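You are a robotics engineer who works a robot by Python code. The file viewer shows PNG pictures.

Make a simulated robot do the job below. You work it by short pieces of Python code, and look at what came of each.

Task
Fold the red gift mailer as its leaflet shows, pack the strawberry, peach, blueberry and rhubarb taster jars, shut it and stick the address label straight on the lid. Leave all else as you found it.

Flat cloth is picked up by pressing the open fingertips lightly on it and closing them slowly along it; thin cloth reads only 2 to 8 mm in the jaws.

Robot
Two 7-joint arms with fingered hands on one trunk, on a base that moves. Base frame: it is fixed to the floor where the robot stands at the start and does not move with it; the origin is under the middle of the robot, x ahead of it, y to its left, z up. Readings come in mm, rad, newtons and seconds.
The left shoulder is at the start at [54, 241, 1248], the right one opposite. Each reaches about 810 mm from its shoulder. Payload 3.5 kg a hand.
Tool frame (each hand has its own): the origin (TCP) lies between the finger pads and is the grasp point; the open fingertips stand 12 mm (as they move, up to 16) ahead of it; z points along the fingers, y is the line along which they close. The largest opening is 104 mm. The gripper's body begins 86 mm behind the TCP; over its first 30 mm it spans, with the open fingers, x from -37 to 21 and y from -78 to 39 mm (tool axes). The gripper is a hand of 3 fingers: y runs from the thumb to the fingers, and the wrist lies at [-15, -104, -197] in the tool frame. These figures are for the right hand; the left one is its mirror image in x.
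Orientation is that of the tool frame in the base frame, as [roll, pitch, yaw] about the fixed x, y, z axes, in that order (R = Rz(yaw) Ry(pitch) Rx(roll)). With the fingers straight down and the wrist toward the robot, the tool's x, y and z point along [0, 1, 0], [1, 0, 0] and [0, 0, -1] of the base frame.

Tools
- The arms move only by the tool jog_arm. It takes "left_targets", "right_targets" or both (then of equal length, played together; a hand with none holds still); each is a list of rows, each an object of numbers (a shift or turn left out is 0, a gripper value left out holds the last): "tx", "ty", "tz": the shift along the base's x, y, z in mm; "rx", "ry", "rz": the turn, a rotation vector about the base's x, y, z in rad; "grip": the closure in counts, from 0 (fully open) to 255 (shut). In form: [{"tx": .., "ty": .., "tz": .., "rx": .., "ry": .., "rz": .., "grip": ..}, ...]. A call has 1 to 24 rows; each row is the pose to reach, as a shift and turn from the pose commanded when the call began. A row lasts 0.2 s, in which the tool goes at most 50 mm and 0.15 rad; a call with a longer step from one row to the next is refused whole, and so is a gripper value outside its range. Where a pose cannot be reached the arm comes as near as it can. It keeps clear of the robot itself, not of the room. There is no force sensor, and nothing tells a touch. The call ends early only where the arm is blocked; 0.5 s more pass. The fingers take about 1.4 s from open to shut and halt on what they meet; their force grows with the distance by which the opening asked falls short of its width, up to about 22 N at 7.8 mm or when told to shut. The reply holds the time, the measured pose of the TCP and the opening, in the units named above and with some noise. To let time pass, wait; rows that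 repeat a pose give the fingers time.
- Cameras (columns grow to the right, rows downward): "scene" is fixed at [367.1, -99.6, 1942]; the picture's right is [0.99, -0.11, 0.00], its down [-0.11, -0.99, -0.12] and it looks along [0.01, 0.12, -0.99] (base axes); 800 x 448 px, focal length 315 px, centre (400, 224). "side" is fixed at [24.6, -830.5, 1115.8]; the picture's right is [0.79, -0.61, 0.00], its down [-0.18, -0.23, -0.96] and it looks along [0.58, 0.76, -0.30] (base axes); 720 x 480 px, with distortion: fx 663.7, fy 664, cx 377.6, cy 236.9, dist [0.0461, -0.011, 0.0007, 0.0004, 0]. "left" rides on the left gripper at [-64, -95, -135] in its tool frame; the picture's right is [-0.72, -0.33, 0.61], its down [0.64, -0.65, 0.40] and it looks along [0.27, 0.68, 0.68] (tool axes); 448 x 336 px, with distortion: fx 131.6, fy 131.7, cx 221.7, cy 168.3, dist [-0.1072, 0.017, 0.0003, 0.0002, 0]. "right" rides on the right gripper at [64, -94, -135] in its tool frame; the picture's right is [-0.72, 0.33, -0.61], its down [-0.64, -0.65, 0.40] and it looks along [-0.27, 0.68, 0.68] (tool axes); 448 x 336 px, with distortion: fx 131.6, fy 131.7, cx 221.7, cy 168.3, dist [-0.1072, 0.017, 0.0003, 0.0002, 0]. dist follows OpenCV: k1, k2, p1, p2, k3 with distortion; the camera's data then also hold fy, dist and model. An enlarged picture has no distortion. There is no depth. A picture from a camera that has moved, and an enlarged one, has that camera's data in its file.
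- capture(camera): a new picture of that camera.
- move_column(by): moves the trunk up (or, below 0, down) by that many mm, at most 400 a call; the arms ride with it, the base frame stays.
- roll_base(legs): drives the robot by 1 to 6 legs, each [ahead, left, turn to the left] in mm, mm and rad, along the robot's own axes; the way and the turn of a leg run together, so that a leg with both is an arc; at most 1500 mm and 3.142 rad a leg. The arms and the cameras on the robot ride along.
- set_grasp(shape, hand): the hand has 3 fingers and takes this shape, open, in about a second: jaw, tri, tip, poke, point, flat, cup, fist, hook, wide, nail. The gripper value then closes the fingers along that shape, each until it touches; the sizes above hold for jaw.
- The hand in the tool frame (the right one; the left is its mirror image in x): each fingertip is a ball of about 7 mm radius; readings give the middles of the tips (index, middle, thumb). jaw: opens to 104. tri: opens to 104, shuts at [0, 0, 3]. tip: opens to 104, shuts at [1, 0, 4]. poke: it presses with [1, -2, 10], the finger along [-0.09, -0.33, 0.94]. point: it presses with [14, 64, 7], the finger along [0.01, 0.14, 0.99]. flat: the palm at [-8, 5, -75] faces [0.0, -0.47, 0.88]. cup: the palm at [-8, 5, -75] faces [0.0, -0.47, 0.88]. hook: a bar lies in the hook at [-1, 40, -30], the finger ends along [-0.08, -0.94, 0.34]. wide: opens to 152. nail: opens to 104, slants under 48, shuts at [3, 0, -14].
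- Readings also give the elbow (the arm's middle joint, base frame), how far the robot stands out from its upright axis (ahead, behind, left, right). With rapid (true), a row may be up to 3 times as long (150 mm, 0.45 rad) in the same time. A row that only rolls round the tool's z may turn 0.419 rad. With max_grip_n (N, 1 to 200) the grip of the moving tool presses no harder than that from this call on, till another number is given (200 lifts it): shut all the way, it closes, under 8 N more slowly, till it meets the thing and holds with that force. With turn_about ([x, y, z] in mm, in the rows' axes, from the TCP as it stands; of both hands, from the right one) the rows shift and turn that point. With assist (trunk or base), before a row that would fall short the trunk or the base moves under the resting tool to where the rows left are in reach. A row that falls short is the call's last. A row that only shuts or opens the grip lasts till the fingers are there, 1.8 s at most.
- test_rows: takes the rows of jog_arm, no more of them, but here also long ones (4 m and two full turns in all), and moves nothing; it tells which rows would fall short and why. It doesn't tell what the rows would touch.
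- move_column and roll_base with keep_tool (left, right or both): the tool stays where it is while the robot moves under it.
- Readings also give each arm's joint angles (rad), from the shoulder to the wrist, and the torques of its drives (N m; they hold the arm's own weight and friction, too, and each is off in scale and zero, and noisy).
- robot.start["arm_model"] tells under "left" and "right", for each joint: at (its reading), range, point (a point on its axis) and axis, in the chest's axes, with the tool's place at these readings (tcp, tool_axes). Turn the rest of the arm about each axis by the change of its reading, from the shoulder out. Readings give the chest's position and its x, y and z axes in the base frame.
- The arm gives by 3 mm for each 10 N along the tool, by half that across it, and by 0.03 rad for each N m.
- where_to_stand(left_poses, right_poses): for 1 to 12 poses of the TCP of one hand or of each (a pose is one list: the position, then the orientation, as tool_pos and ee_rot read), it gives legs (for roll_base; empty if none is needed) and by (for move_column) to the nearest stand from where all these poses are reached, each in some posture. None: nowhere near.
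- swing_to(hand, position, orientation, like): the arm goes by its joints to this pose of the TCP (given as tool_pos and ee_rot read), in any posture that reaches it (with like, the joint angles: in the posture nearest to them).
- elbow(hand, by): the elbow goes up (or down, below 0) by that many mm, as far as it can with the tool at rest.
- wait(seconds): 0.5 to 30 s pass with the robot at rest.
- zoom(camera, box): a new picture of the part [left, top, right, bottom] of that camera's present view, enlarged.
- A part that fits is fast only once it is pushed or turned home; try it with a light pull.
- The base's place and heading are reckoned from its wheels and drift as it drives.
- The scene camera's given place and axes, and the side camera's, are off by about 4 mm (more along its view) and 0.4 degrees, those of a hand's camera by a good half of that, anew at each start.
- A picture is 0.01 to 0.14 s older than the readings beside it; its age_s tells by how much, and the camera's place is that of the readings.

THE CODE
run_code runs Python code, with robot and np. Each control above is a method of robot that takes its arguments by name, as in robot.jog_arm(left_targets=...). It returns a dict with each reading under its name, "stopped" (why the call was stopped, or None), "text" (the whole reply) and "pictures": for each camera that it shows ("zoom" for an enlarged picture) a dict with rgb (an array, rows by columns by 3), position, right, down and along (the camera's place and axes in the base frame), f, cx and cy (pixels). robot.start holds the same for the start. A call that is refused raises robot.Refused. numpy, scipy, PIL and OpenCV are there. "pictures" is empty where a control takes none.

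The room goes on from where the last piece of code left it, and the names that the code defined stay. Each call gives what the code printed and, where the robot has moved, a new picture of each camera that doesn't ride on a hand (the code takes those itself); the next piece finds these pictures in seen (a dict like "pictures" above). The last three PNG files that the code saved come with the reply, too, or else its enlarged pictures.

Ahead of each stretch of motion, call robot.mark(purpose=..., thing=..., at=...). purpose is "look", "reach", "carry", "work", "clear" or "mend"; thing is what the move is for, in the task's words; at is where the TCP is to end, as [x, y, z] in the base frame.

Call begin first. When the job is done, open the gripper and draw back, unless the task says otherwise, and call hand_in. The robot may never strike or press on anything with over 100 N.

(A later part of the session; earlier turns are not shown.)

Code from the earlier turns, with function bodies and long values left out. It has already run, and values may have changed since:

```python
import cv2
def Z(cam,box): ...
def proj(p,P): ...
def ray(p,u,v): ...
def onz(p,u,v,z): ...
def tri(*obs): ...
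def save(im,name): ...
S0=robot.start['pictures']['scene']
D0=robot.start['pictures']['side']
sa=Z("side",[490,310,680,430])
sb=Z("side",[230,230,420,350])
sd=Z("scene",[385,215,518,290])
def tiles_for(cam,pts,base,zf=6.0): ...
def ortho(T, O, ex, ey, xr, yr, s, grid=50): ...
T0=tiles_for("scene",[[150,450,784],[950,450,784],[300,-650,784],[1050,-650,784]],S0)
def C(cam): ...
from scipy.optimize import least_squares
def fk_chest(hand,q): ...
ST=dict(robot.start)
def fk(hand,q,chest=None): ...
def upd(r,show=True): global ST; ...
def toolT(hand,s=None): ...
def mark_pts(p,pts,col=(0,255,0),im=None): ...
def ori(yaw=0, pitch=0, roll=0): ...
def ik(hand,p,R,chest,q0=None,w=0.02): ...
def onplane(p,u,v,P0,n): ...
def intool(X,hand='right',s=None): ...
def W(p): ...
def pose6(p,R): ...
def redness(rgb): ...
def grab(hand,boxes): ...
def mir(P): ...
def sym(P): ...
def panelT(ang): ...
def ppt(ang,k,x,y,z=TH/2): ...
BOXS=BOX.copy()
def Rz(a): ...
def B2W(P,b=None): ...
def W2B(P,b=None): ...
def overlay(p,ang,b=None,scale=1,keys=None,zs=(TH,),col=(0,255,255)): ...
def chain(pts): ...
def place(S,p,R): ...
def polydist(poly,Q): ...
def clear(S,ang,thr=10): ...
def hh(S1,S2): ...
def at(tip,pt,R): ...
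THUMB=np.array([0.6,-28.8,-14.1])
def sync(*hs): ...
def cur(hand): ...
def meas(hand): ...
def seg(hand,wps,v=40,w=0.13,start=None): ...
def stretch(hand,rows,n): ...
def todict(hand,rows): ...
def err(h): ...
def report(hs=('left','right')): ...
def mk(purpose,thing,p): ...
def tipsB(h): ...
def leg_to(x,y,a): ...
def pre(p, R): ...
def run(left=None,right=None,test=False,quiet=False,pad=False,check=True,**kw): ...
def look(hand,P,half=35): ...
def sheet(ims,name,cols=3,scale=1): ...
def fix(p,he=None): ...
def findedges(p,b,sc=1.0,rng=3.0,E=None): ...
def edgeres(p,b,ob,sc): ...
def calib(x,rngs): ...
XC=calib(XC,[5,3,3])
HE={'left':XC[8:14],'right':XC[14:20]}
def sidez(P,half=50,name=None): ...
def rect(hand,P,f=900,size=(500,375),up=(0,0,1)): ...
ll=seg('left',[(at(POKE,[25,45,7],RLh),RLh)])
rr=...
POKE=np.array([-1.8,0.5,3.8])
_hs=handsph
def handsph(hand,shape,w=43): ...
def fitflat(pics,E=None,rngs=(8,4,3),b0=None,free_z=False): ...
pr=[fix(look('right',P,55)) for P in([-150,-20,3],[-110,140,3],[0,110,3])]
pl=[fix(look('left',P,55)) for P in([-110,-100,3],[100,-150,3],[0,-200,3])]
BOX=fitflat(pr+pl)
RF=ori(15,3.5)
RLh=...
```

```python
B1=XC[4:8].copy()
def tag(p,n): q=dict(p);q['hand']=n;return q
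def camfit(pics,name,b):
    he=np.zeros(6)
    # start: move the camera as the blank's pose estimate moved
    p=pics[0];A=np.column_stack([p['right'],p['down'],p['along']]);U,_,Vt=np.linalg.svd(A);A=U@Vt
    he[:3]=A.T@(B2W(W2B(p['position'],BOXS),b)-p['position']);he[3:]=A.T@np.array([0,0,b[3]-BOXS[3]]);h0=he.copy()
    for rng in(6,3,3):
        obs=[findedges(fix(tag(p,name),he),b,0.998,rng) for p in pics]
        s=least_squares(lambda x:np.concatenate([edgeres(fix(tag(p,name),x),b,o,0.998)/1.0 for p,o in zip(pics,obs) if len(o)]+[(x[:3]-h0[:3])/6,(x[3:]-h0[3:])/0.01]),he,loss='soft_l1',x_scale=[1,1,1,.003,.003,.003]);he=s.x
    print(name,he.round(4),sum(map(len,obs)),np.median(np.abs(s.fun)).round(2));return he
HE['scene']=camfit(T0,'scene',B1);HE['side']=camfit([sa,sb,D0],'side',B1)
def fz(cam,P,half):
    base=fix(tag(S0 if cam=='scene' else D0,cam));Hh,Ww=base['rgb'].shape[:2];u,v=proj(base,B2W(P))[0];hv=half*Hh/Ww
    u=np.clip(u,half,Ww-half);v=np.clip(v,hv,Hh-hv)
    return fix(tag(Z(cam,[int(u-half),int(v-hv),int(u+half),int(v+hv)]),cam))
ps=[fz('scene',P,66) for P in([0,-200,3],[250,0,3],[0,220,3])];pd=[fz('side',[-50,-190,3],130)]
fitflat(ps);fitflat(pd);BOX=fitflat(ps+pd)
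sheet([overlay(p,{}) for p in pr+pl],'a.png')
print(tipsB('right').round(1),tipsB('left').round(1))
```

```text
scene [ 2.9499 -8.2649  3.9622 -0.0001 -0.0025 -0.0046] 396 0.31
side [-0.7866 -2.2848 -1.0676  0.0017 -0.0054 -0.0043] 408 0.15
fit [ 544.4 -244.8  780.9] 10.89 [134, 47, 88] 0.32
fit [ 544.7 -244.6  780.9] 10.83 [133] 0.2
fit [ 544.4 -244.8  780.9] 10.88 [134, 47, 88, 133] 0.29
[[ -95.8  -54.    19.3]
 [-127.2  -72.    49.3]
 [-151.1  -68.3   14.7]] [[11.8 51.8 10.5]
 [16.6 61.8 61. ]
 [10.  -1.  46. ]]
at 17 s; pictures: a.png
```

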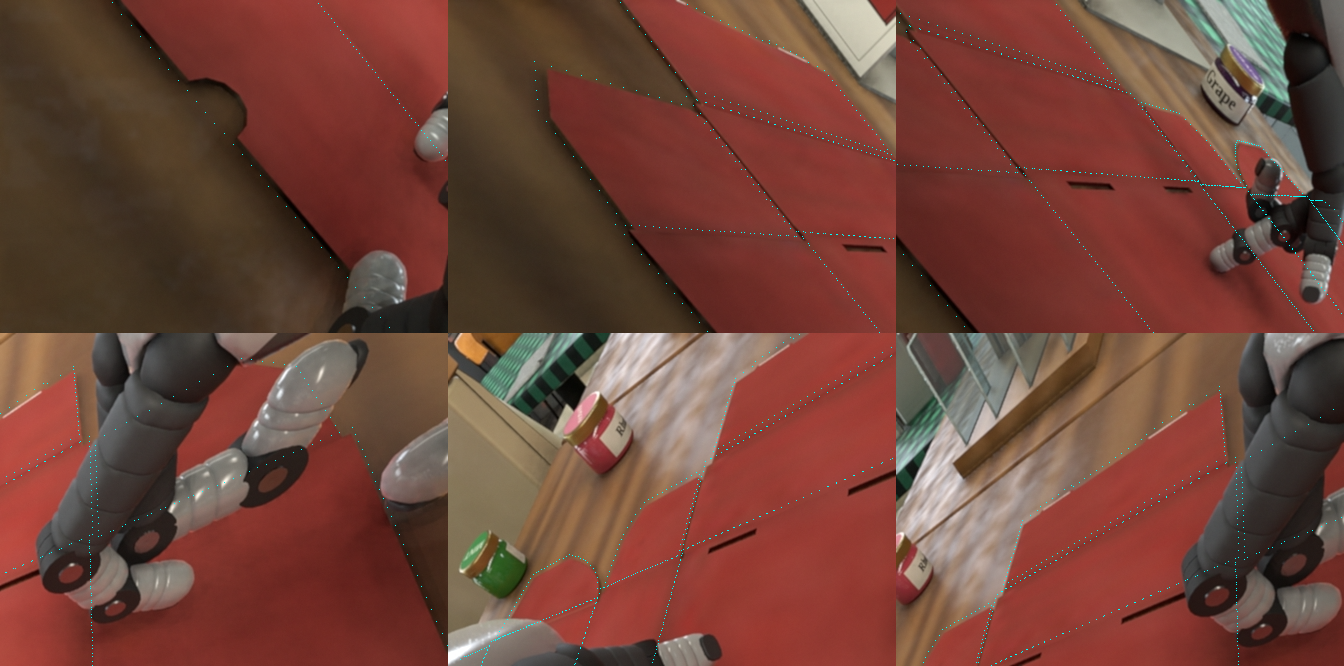

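```python
RLh=ori(-50)
ll=seg('left',[(at(POKE,[15,47,17],RLh),RLh),(at(POKE,[35,8,17],RLh),RLh),(at(POKE,[35,8,7.2],RLh),RLh,None,5)])
rr=seg('right',[(at(THUMB,[-160,-62,15],RF),RF),(at(THUMB,[-160,-58,10],RF),RF),(at(THUMB,[-160,-58,4.6],RF),RF,None,3)])
mk('mend','front wall of the red gift mailer',rr[-1][0])
r=run(left=ll,right=rr)
print(tipsB('right').round(1),tipsB('left').round(1))
rr=seg('right',[(at(THUMB,[-150,-58,4.6],RF),RF,None,3.4)])
mk('work','front wall of the red gift mailer',rr[-1][0])
r=run(right=rr);report(['left'])
print(tipsB('right').round(1),tipsB('left').round(1))
sheet([fz('side',[-150,-70,10],60),rect('left',[-150,-58,5],1500)],'a.png',2)
```

```text
t 18.2
left tcp [35.1  7.  14.4] err [-1.  -2.6  3.4] [-0.  -0.4  0.1] w 0.0 tips [[-0.7, 5.4, 4.2], [8.4, -4.3, -46.7], [-35.4, 38.9, -30.7]] tq [9.08, -1.29, 1.19, 3.31, 0.03, -0.15, -0.06]
right tcp [-130.5  -51.9   -7. ] err [ 0.7 -1.   0.7] [ 0.2 -0.1 -0.2] w 43.2 tips [[0.7, 28.5, -13.7], [-9.1, -3.7, -46.6], [0.6, -28.8, -14.1]] tq [0.52, -0.75, -0.35, 3.86, 0.01, 0.03, 0.0]
[[-104.1  -44.3    8.5]
 [-134.7  -62.6   39.2]
 [-159.4  -59.     5.2]] [[ 38.    2.4  10.2]
 [ 38.4  15.7  61.1]
 [ 32.8 -45.6  45.1]]
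t 19.4
right tcp [-121.1  -49.7   -4.8] err [0.1 1.3 2.9] [ 0.2  0.1 -0.2] w 42.8 tips [[0.7, 28.5, -13.7], [-9.1, -3.7, -46.6], [2.5, -31.5, -14.6]] tq [1.67, -0.32, 0.65, 3.61, -0.33, 0.69, 0.06]
left tcp [34.   7.  13.4] err [-2.  -2.6  2.4] [-0.  -0.1 -0. ] w 0.0 tips [[-3.0, 2.9, 4.1], [8.4, -4.3, -46.7], [-36.8, 38.6, -31.5]] tq [10.52, -2.01, 1.44, 4.05, 0.15, 0.02, -0.02]
[[ -94.6  -42.    10.6]
 [-125.1  -60.3   41.4]
 [-153.   -55.6    7.8]] [[ 33.6   2.8   9.3]
 [ 37.6  15.7  60.1]
 [ 30.6 -46.3  44.9]]
at 19 s; pictures: scene, side, a.png
```

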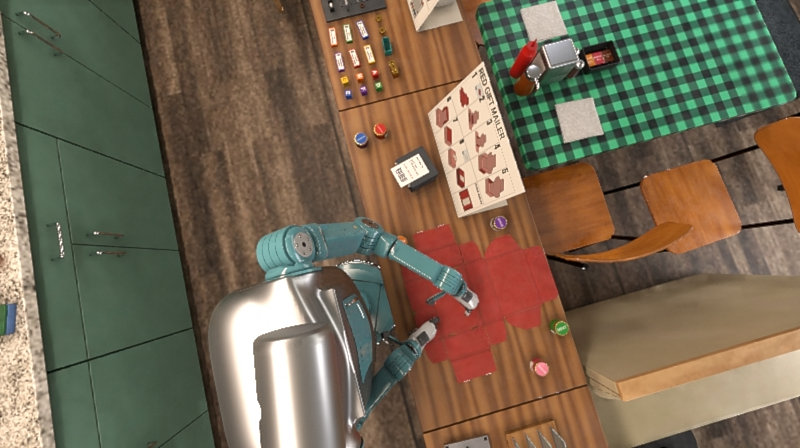

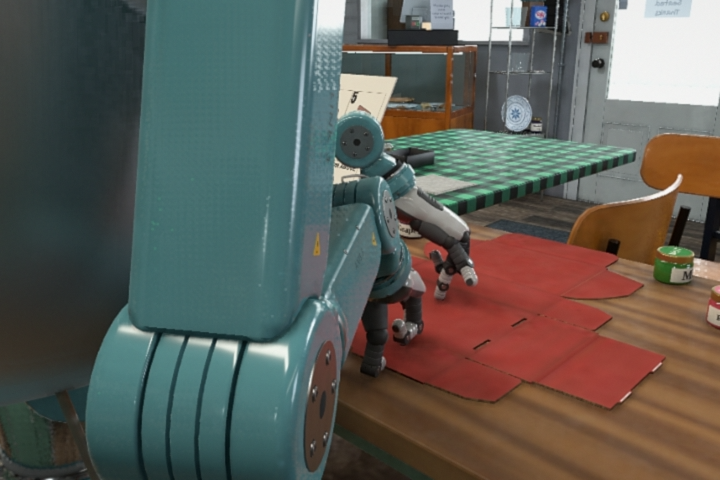

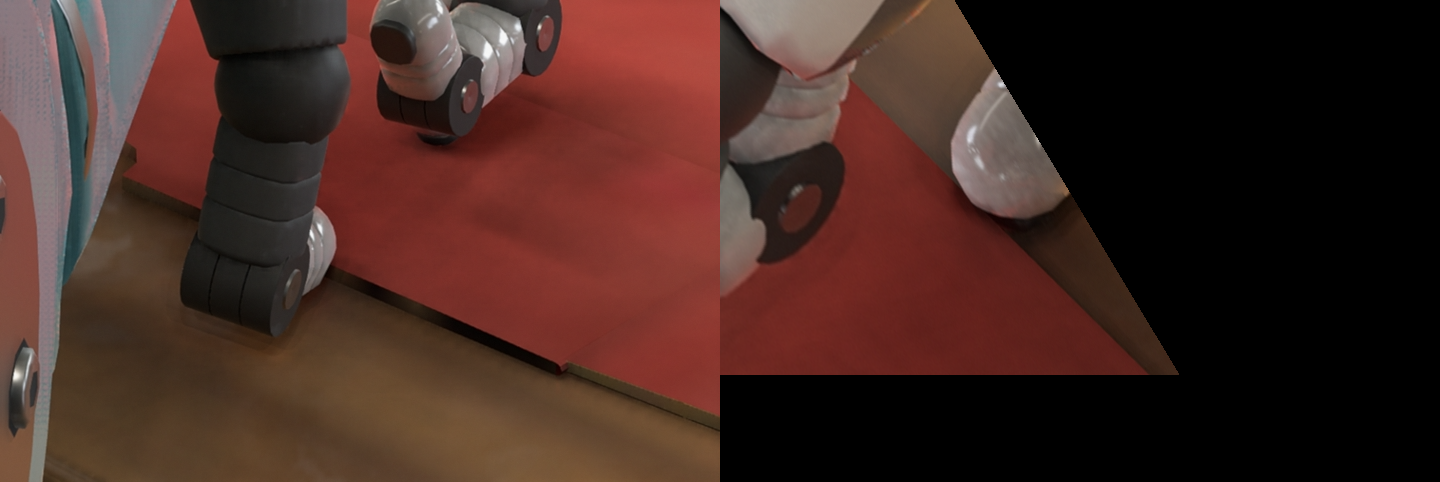

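```python
pr=[fix(look('right',P,55)) for P in([-150,-20,3],[-110,140,3],[0,110,3])]
fitflat(pr,free_z=True);fitflat([fz('side',[-50,-190,3],130)])
a=rect('right',[-153,-56,5],1800);b=fix(look('left',[-153,-56,5],30))
sheet([mark_pts(a,B2W(tipsB('right'))),mark_pts(b,B2W(tipsB('right'))),mark_pts(fz('side',[-150,-60,5],30),B2W(tipsB('right')))],'a.png',2)
print(ST['chest position'],ST['chest axes'],ST['robot x, y, heading'])
```

```text
fit [ 546.4 -245.8  781.3] 11.14 [14, 67, 70] 0.37
fit [ 545.3 -244.5  780.9] 10.94 [132] 0.18
[147.5, -277.9, 1249.2] [[0.9812, 0.1684, -0.0942], [-0.1692, 0.9856, 0.0], [0.0929, 0.016, 0.9955]] [117.7, -284.9, 0.171]
at 19 s; pictures: a.png
```

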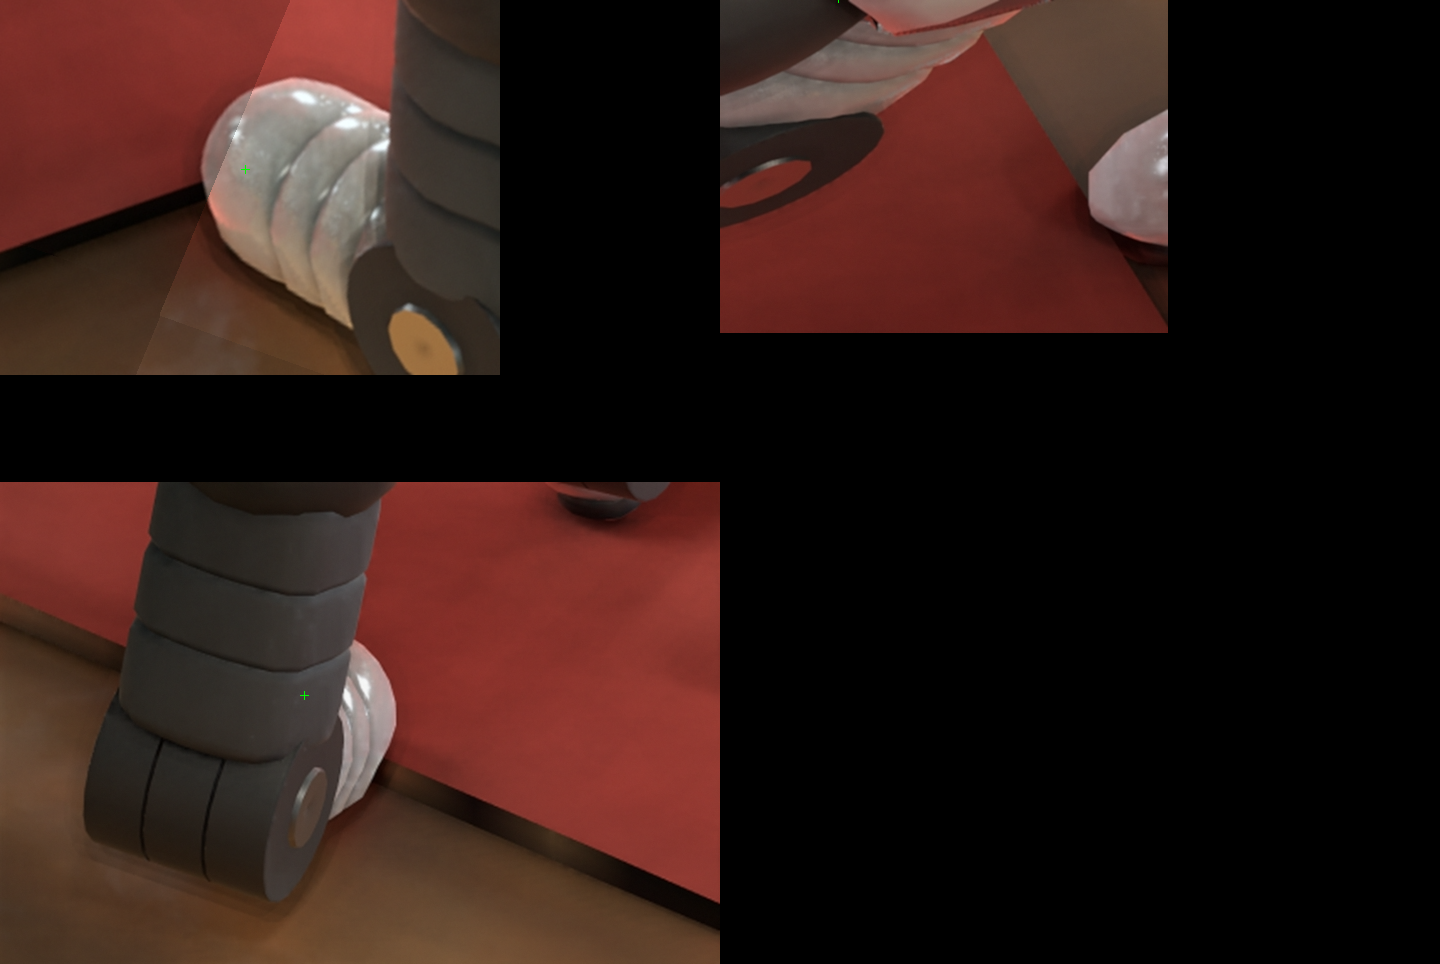

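```python
rr=seg('right',[(at(THUMB,[-149.5,-58,9],RF),RF,None,2.2),(at(THUMB,[-148,-58,17],RF),RF,None,2.7)])
mk('work','front wall of the red gift mailer',rr[-1][0])
r=run(right=rr);report(['left'])
print(tipsB('right').round(1),tipsB('left').round(1))
sheet([fz('side',[-150,-70,10],60),rect('right',[-150,-50,10],1200)],'a.png',2)
```

```text
t 21.3
right tcp [-119.7  -51.     5.1] err [-0.4 -0.1  0.4] [ 0.   0.  -0.2] w 43.5 tips [[0.4, 28.7, -14.6], [-9.1, -3.7, -46.6], [0.3, -29.1, -15.1]] tq [1.62, -0.5, -0.29, 5.22, -0.07, 0.52, 0.09]
left tcp [35.9  7.5 12.6] err [-0.2 -2.   1.6] [0.  0.1 0.1] w 0.0 tips [[-2.2, -0.9, 3.4], [8.4, -4.3, -46.7], [-38.7, 38.8, -30.6]] tq [11.37, -1.8, 1.42, 4.7, 0.08, 0.42, -0.02]
[[ -92.9  -43.5   21.4]
 [-123.6  -61.5   51.3]
 [-148.7  -58.3   18.4]] [[ 33.6   6.8   9.2]
 [ 39.6  16.2  59.3]
 [ 31.3 -47.1  43.1]]
at 21 s; pictures: scene, side, a.png
```

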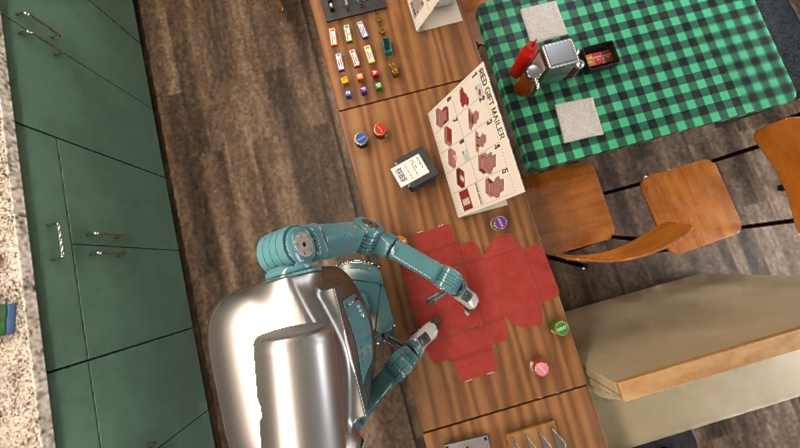

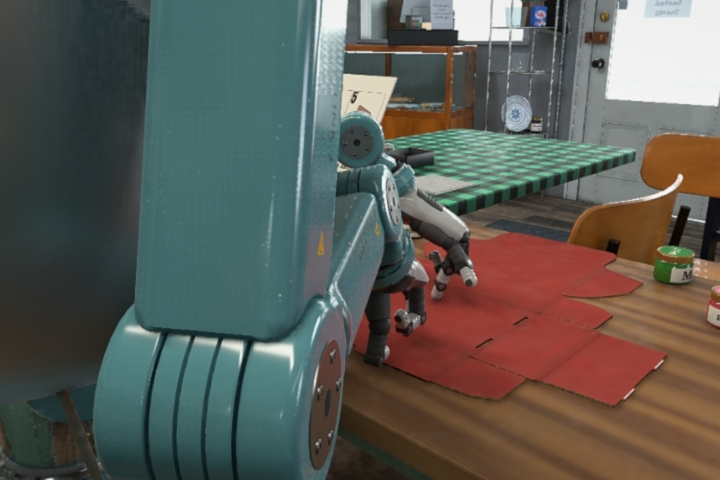

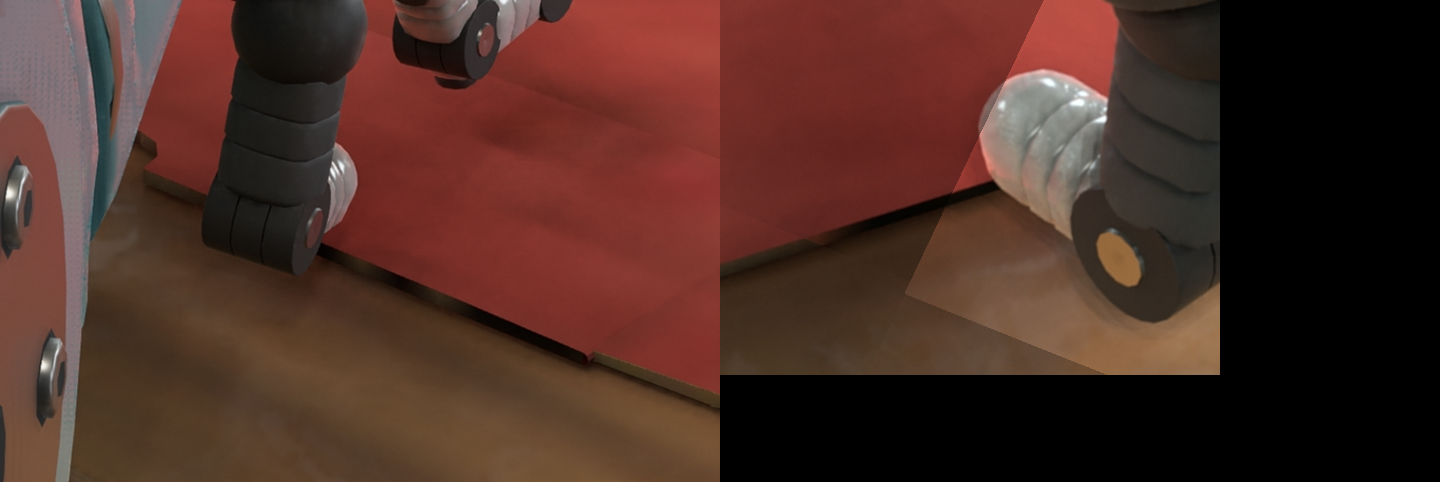

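```python
def refit_flat():
    global BOX
    ps=[fz('scene',P,66) for P in([0,-200,3],[250,0,3],[0,220,3])];pd=[fz('side',[-50,-190,3],130)]
    BOX=fitflat(ps+pd,rngs=(10,5,3))
refit_flat()
JT=np.array([0,-59.,2.5]);JF=np.array([0,59.,3.5])
RLh=ori(-75);RF=ori(15,8)
ll=seg('left',[(cur('left')[0]+[0,0,20],None),([35,38,45],RLh)])
rr=seg('right',[(at(JT,[-166,-55,35],RF),RF)])
mk('mend','red gift mailer',rr[-1][0])
run(left=ll,right=rr,quiet=True)
upd(robot.set_grasp(shape='jaw',hand='left'));upd(robot.set_grasp(shape='jaw',hand='right'))
report()
print(tipsB('right').round(1),tipsB('left').round(1))
print(hh(place(handsph('left','jaw',104),*meas('left')),place(handsph('right','jaw',104),*meas('right'))))
```

```text
fit [ 548.8 -243.7  780.9] 11.67 [135, 48, 91, 130] 0.32
t 23.8 stopped None
t 24.8 stopped None
left tcp [33.9 36.8 45.8] err [-1.1 -1.2  0.8] [ 0.1 -0.1  0.1] w 45.4 tips [[1.7, 60.9, 1.0], [11.5, 58.1, 3.9], [-14.6, 45.7, -38.8]] tq [14.38, -1.3, 2.66, 5.0, 0.53, 0.38, 0.0]
right tcp [-110.4  -40.5   46.9] err [-0.5 -0.5  1.2] [-0.   0.  -0.2] w 98.4 tips [[5.4, 57.6, 3.4], [-10.7, 53.8, 4.7], [0.1, -58.3, 1.6]] tq [1.67, -1.11, -0.44, 5.39, -0.07, 0.63, 0.1]
[[ -56.2  -20.6   51.5]
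 [ -55.6  -37.    49.7]
 [-166.1  -55.1   37.2]] [[ 51.4 -21.5  44.7]
 [ 60.2 -16.2  41.9]
 [ 31.7 -11.1  84.5]]
(72, 'index', 'mid')
at 25 s; pictures: scene, side, 188_zoom.png, 189_zoom.png, 190_zoom.png
```

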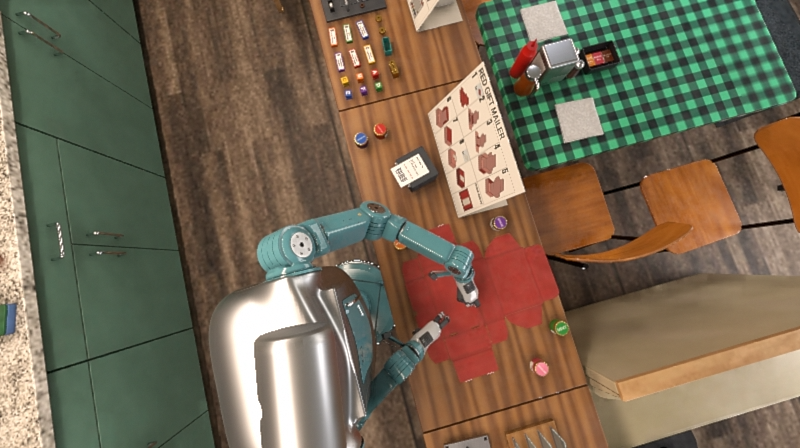

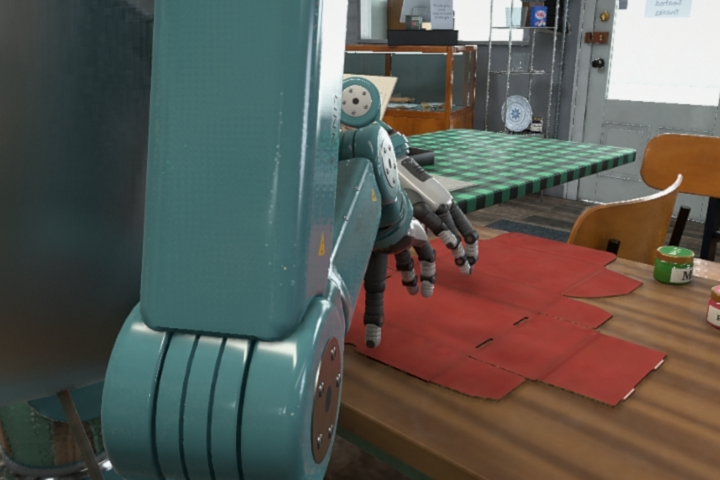

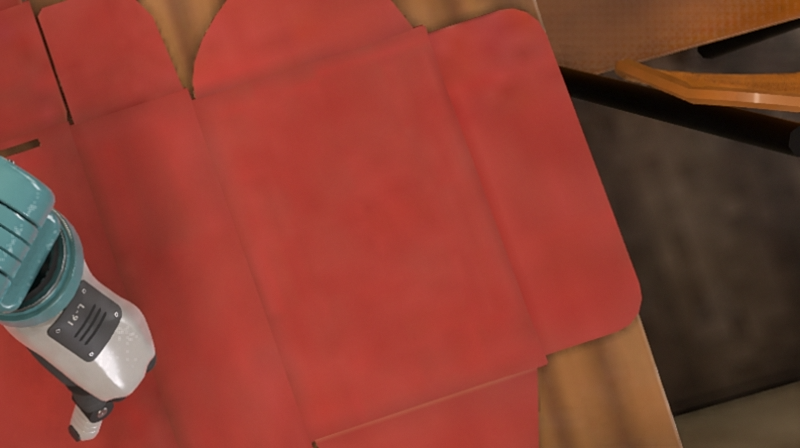

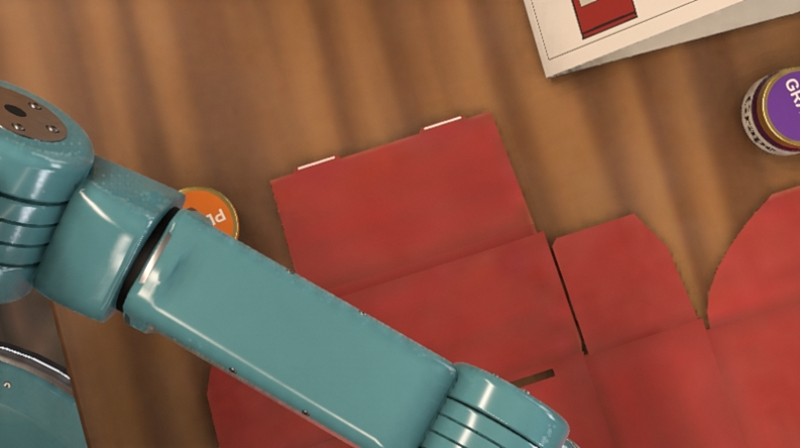

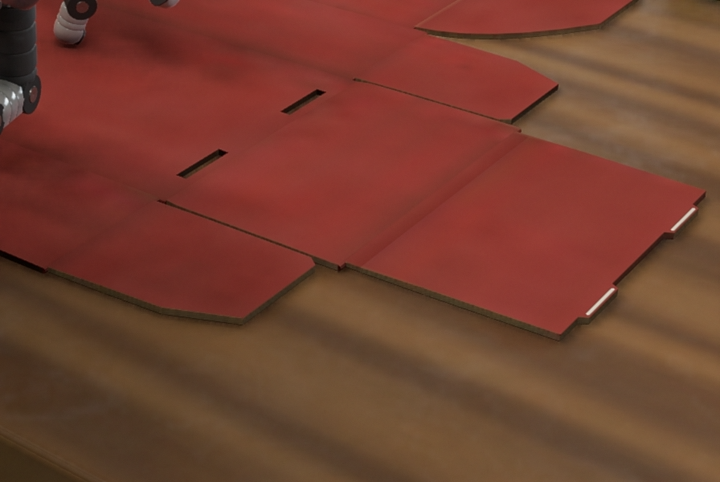

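```python
sheet([Z("left",[140,110,290,230]),rect('right',[40,0,80],800),fz('side',[40,0,80],70)],'a.png',2)
```

```text
at 29 s; pictures: a.png
```

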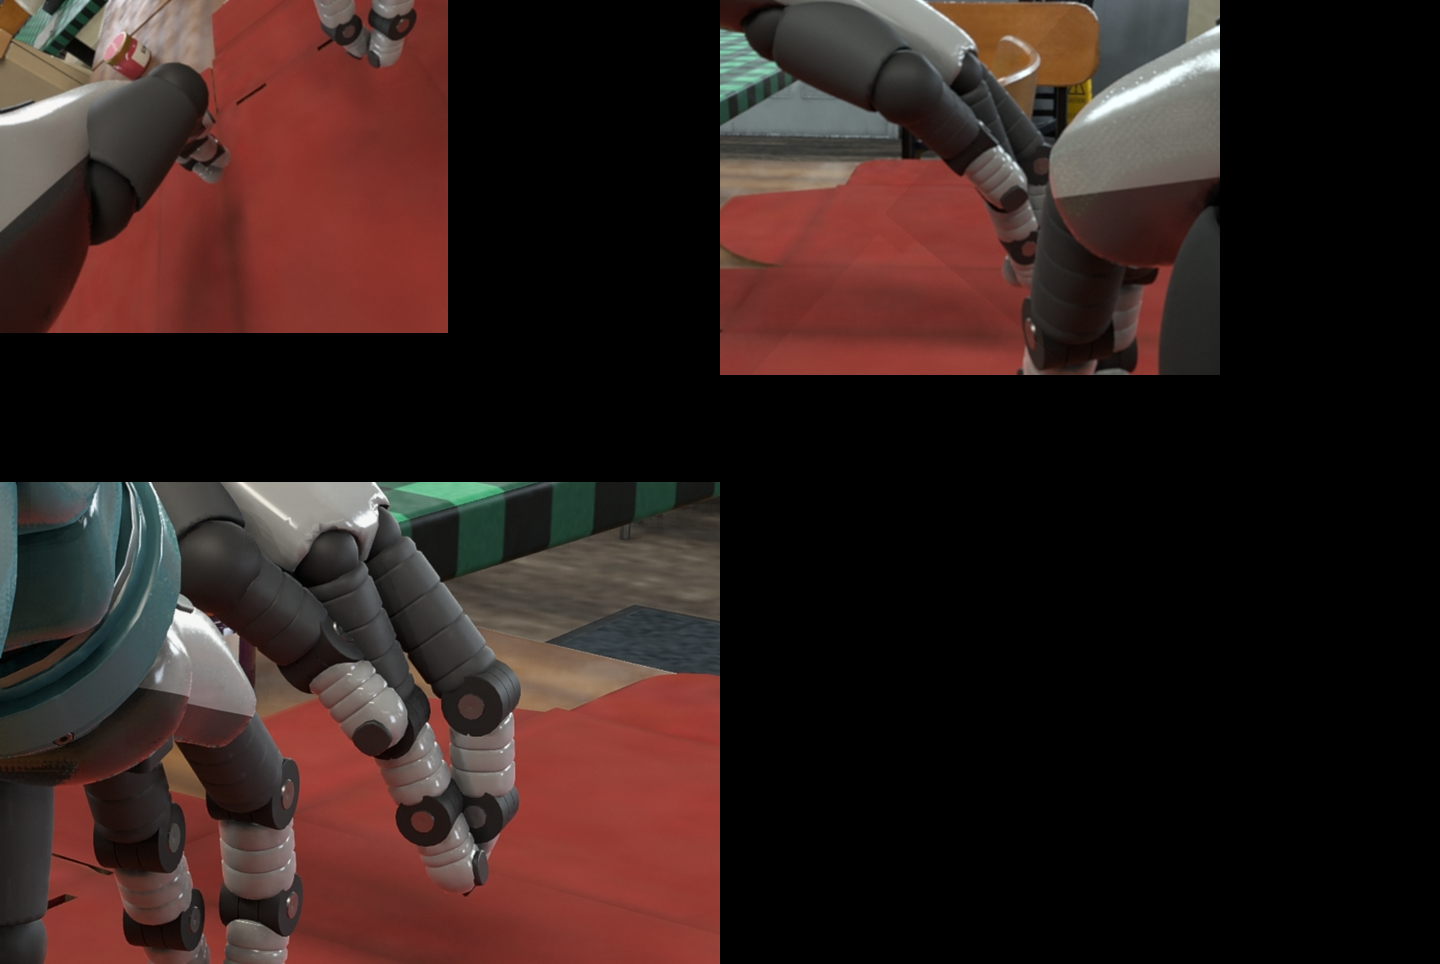

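```python
mk('mend','left hand: caught thumb',cur('left')[0])
upd(robot.set_grasp(shape='flat',hand='left'));print(ST['left_fingertips'])
upd(robot.set_grasp(shape='jaw',hand='left'));report()
```

```text
t 29.6 stopped None
[[-11.5, 93.1, -19.7], [11.6, 101.5, -15.5], [-46.8, 52.2, -44.1]]
t 30.5 stopped None
left tcp [33.9 36.7 45.7] err [-1.1 -1.3  0.7] [0.  0.  0.1] w 99.1 tips [[-6.2, 59.2, 2.9], [10.7, 61.1, 4.0], [-7.9, -52.5, 3.8]] tq [14.56, -0.96, 2.57, 5.08, 0.42, 0.33, -0.02]
right tcp [-110.4  -40.5   46.9] err [-0.5 -0.5  1.2] [-0.   0.  -0.2] w 99.8 tips [[5.0, 56.9, 2.1], [-10.7, 59.2, 4.4], [1.3, -59.9, 0.5]] tq [1.74, -1.04, -0.45, 5.25, -0.04, 0.62, 0.07]
at 31 s; pictures: scene, side
```

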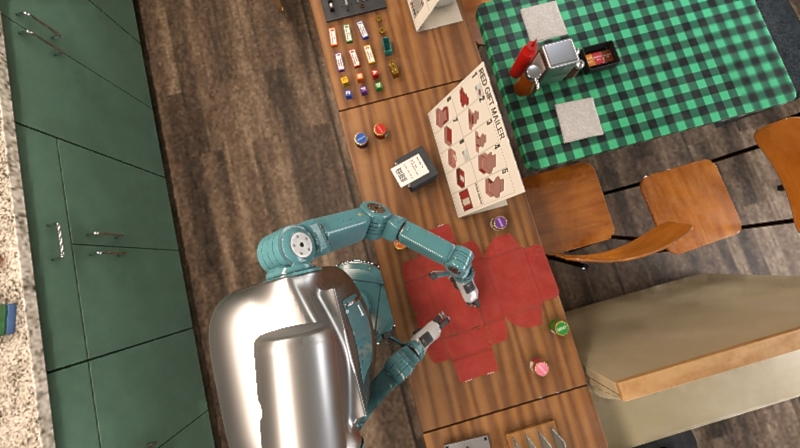

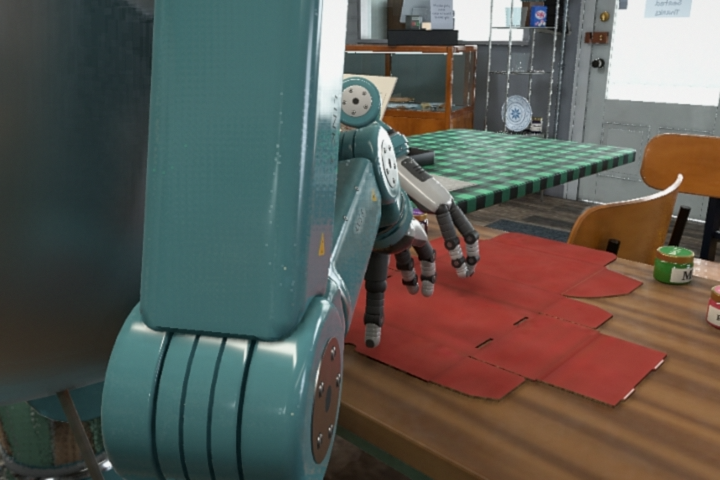

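```python
JT=np.array([1.0,-59.7,1.0])
ll=seg('left',[([35,38,19],RLh),([35,38,8.8],RLh,None,4)])
rr=seg('right',[(at(JT,[-163,-55,14],RF),RF),(at(JT,[-162,-55,6.3],RF),RF,None,3)])
mk('reach','front wall of the red gift mailer',rr[-1][0])
run(left=ll,right=rr)
print(tipsB('right').round(1),tipsB('left').round(1))
sheet([fz('side',[-150,-60,10],40),rect('right',[-155,-55,8],1500)],'a.png',2)
```

```text
t 31.9
left tcp [34.8 36.2 13. ] err [-0.2 -1.8  4.2] [-0.8 -0.3  0. ] w 102.3 tips [[-6.5, 56.8, 3.1], [11.0, 58.0, 4.6], [0.3, -60.1, 2.0]] tq [10.67, -0.44, 1.6, 3.1, -0.09, 0.06, -0.05]
right tcp [-105.3  -40.6   16.1] err [-0.5  0.1  0.5] [-0.   0.1 -0.2] w 100.2 tips [[5.0, 56.9, 2.1], [-10.7, 59.2, 4.4], [0.2, -59.9, 1.7]] tq [2.15, -1.2, -0.05, 5.01, -0.07, 0.45, 0.02]
[[ -51.8  -21.3   21.8]
 [ -45.2  -35.8   19.9]
 [-162.4  -55.5    6.1]] [[ 43.3 -20.3  10.7]
 [ 60.5 -17.    9.2]
 [ 19.5  94.3  10.1]]
at 32 s; pictures: scene, side, a.png
```

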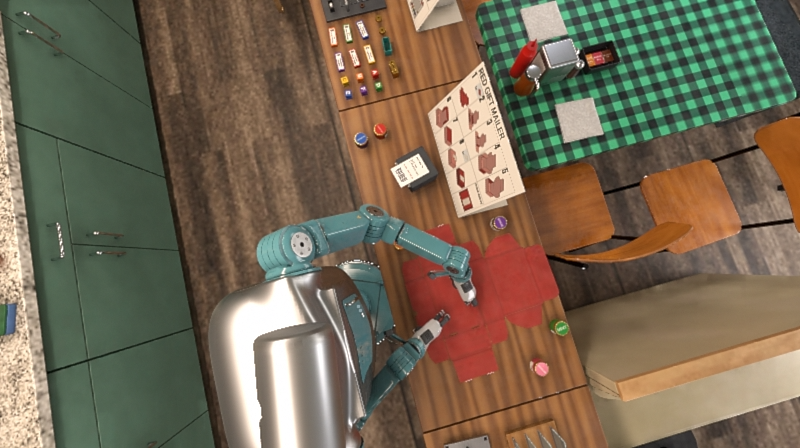

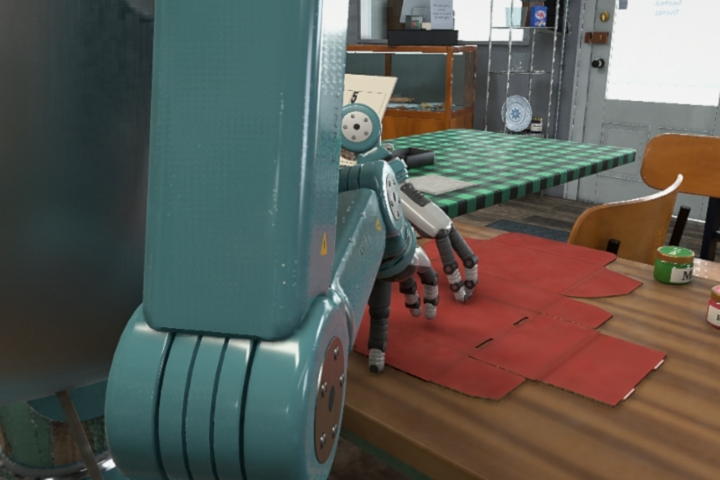

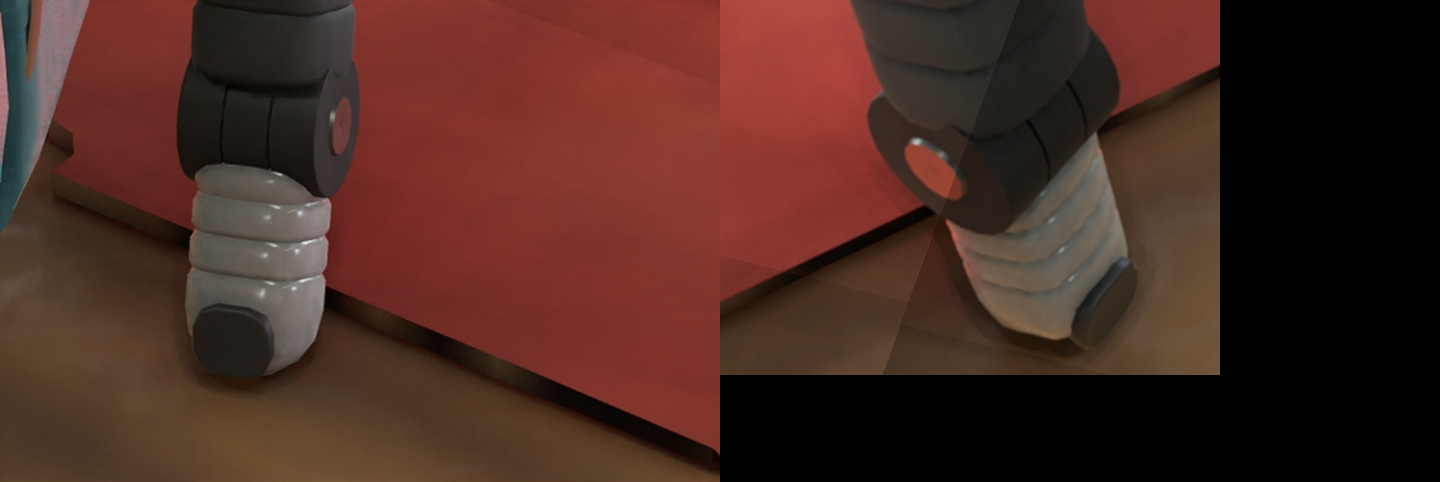

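```python
rr=seg('right',[(at(JT,[-152.5,-55,6.3],RF),RF,None,3.3)])
mk('work','front wall of the red gift mailer',rr[-1][0])
run(right=rr);print(tipsB('right').round(1))
a=[fz('side',[-150,-60,10],40),rect('right',[-155,-55,8],1500)]
sheet(a,'a.png',2)
```

```text
t 33.0
right tcp [-94.9 -41.1  14.8] err [ 0.3 -0.4 -0.8] [-0.   0.1 -0.2] w 101.2 tips [[5.0, 56.9, 2.1], [-10.7, 59.2, 4.4], [0.5, -63.0, -1.3]] tq [2.4, -1.19, -0.28, 5.22, -0.1, 0.68, 0.11]
[[ -41.5  -21.8   20.5]
 [ -34.9  -36.3   18.6]
 [-155.6  -56.6    7.3]]
at 33 s; pictures: scene, side, a.png
```

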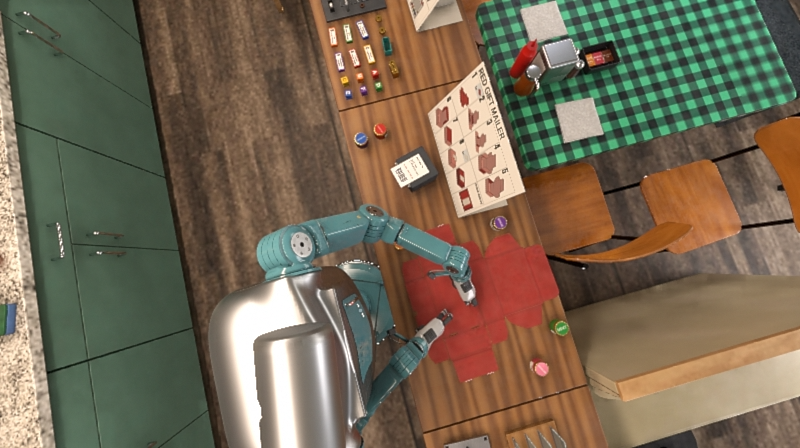

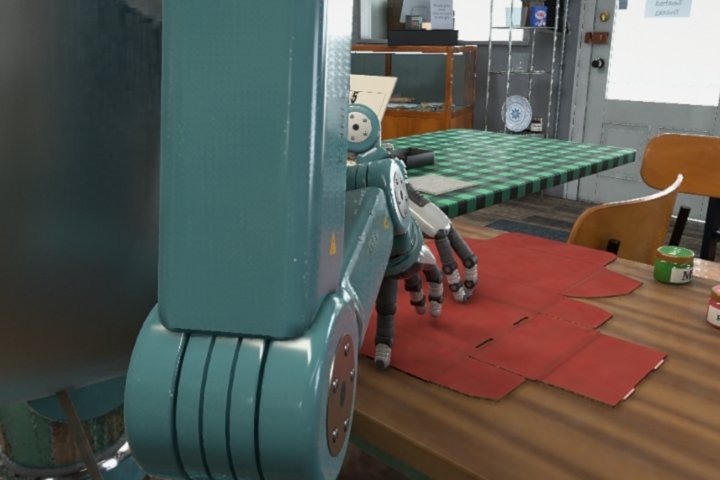

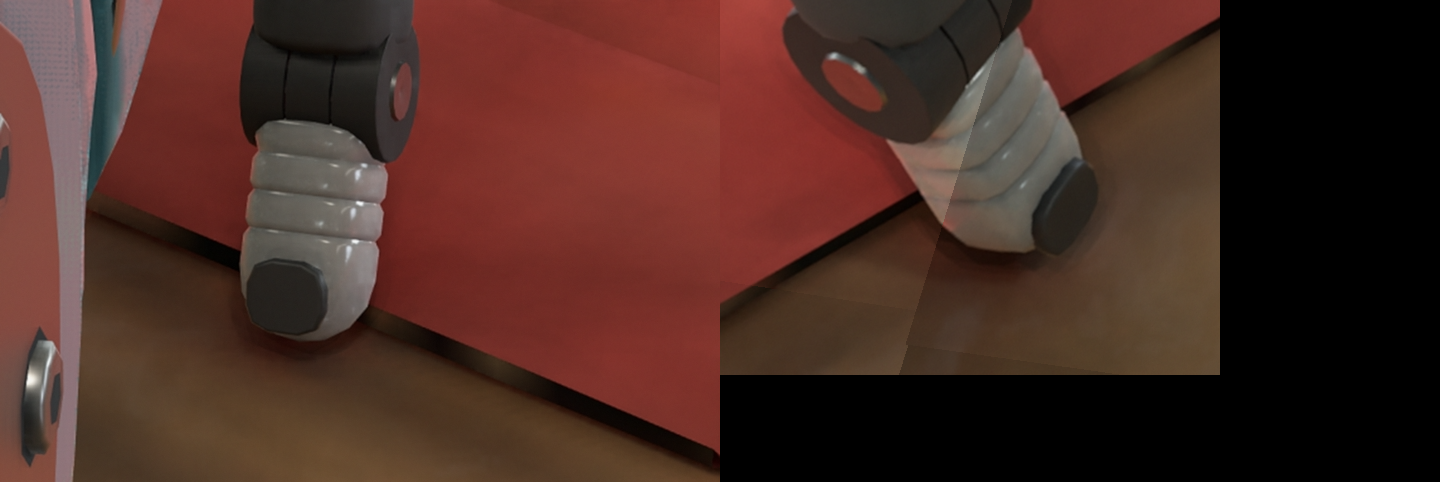

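```python
rr=seg('right',[(at(JT,[-150.5,-55,7.5],RF),ori(15,8)),(at(JT,[-149,-55,17],ori(15,14)),ori(15,14),None,3)])
mk('work','front wall of the red gift mailer',rr[-1][0])
run(right=rr);print(tipsB('right').round(1))
a=[fz('side',[-150,-60,10],40),rect('right',[-155,-55,8],1500)]
sheet(a,'a.png',2)
```

```text
t 34.9
right tcp [-91.6 -42.3  32.8] err [ 1.4 -1.3  0.3] [ 0.1 -0.1 -0.2] w 97.9 tips [[5.0, 56.9, 2.1], [-10.7, 59.2, 4.4], [-0.3, -59.9, 2.3]] tq [1.41, -1.16, -0.26, 5.09, -0.13, 0.66, 0.09]
[[ -39.   -23.3   44.6]
 [ -32.3  -37.7   42.9]
 [-147.2  -57.3   15.9]]
at 35 s; pictures: scene, side, a.png
```

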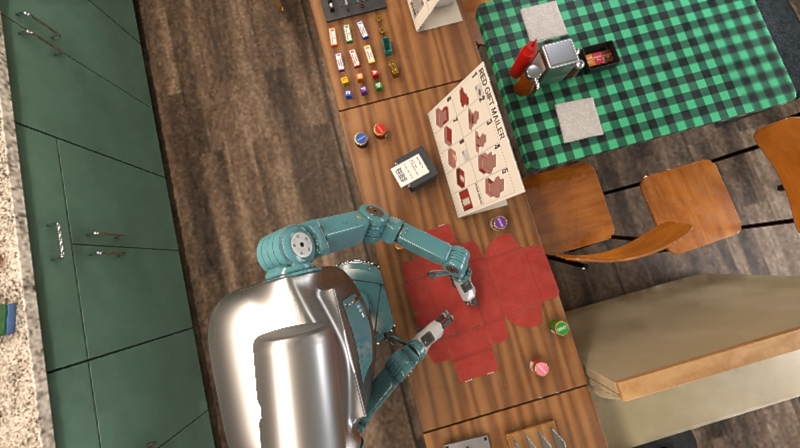

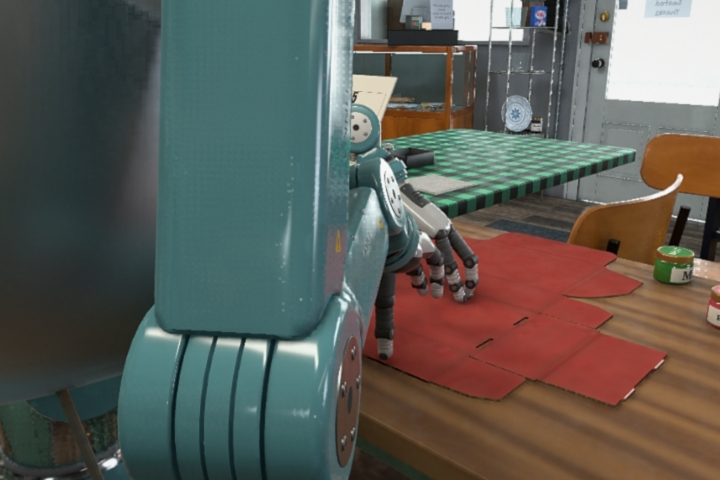

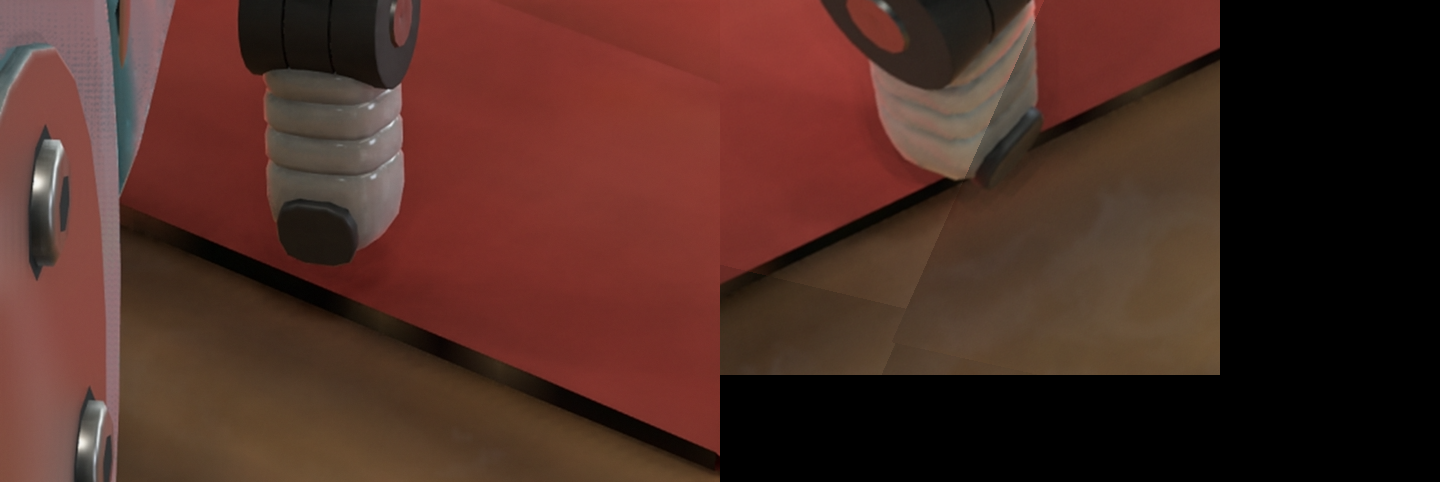

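```python
refit_flat()
S0f=fix(tag(S0,'scene'));D0f=fix(tag(D0,'side'));T0f=[fix(tag(t,'scene')) for t in T0]
sdf=fix(tag(sd,'scene'))
print('peach top',tri((sdf,96,164),(D0f,227.5,257.7)));print('grape top',tri((sdf,692,45),(D0f,413,211)))
def circ(P0,z,name=None):
    im=ortho(T0f,[P0[0],P0[1],z],[1,0,0],[0,1,0],(-45,45),(-45,45),4,grid=0);g=cv2.GaussianBlur(cv2.cvtColor(im,cv2.COLOR_RGB2GRAY),(0,0),1.5)
    c=cv2.HoughCircles(g,cv2.HOUGH_GRADIENT,1,200,param1=60,param2=12,minRadius=80,maxRadius=104)[0,0]
    cv2.circle(im,(int(c[0]),int(c[1])),int(c[2]),(0,255,255),1)
    return np.array([P0[0]+45-c[1]/4,P0[1]+45-c[0]/4,z]),c[2]/4,im
JAR={};ims=[]
for nm,uv in dict(peach=(400.5,242),grape=(500,223),mint=(561,328),rhubarb=(542,369),strawberry=(379.5,129.5),blueberry=(360.5,138.5)).items():
    P,rad,im=circ(onz(S0f,*uv,821),821);JAR[nm]=P;ims.append(im);print(nm,P.round(1),rad,W2B(P,B1).round(1))
sheet(ims,'a.png')
im=ortho(T0f,B2W([0,0,0],B1),Rz(B1[3])[:,0],Rz(B1[3])[:,1],(-260,-180),(-300,340),2,grid=20);save(im,'b.png')
print(W2B(BOX[:3],B1),np.degrees(BOX[3]-B1[3]),W2B([*ST['robot x, y, heading'][:2],0],B1))
```

```text
fit [ 549.1 -243.8  780.9] 11.66 [133, 43, 75, 134] 0.29
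peach top (array([378.82955776, -19.51875056, 823.56314809]), [0.3180979721702457, 0.31809797217031743])
grape top (array([738.53704152,  14.27508008, 825.79357873]), [0.3408712323897803, 0.34087123239002887])
peach [378.5 -18.5 821. ] 23.65 [-120.2  251.6   40.1]
grape [740.5  14.9 821. ] 23.625 [242.  221.   40.1]
mint [ 897.6 -369.4  821. ] 23.625 [ 329.4 -184.9   40.1]
rhubarb [ 808.4 -494.2  821. ] 21.0 [ 219.6 -292.1   40.1]
strawberry [347.2 407.  821. ] 23.35 [-76.4 676.   40.1]
blueberry [273.  379.2 821. ] 23.825 [-154.4  661.6   40.1]
[ 8.25351595 -0.10957329  0.        ] 1.564173359982608 [-423.64049672   35.04565771 -780.94046433]
at 35 s; pictures: a.png, b.png
```

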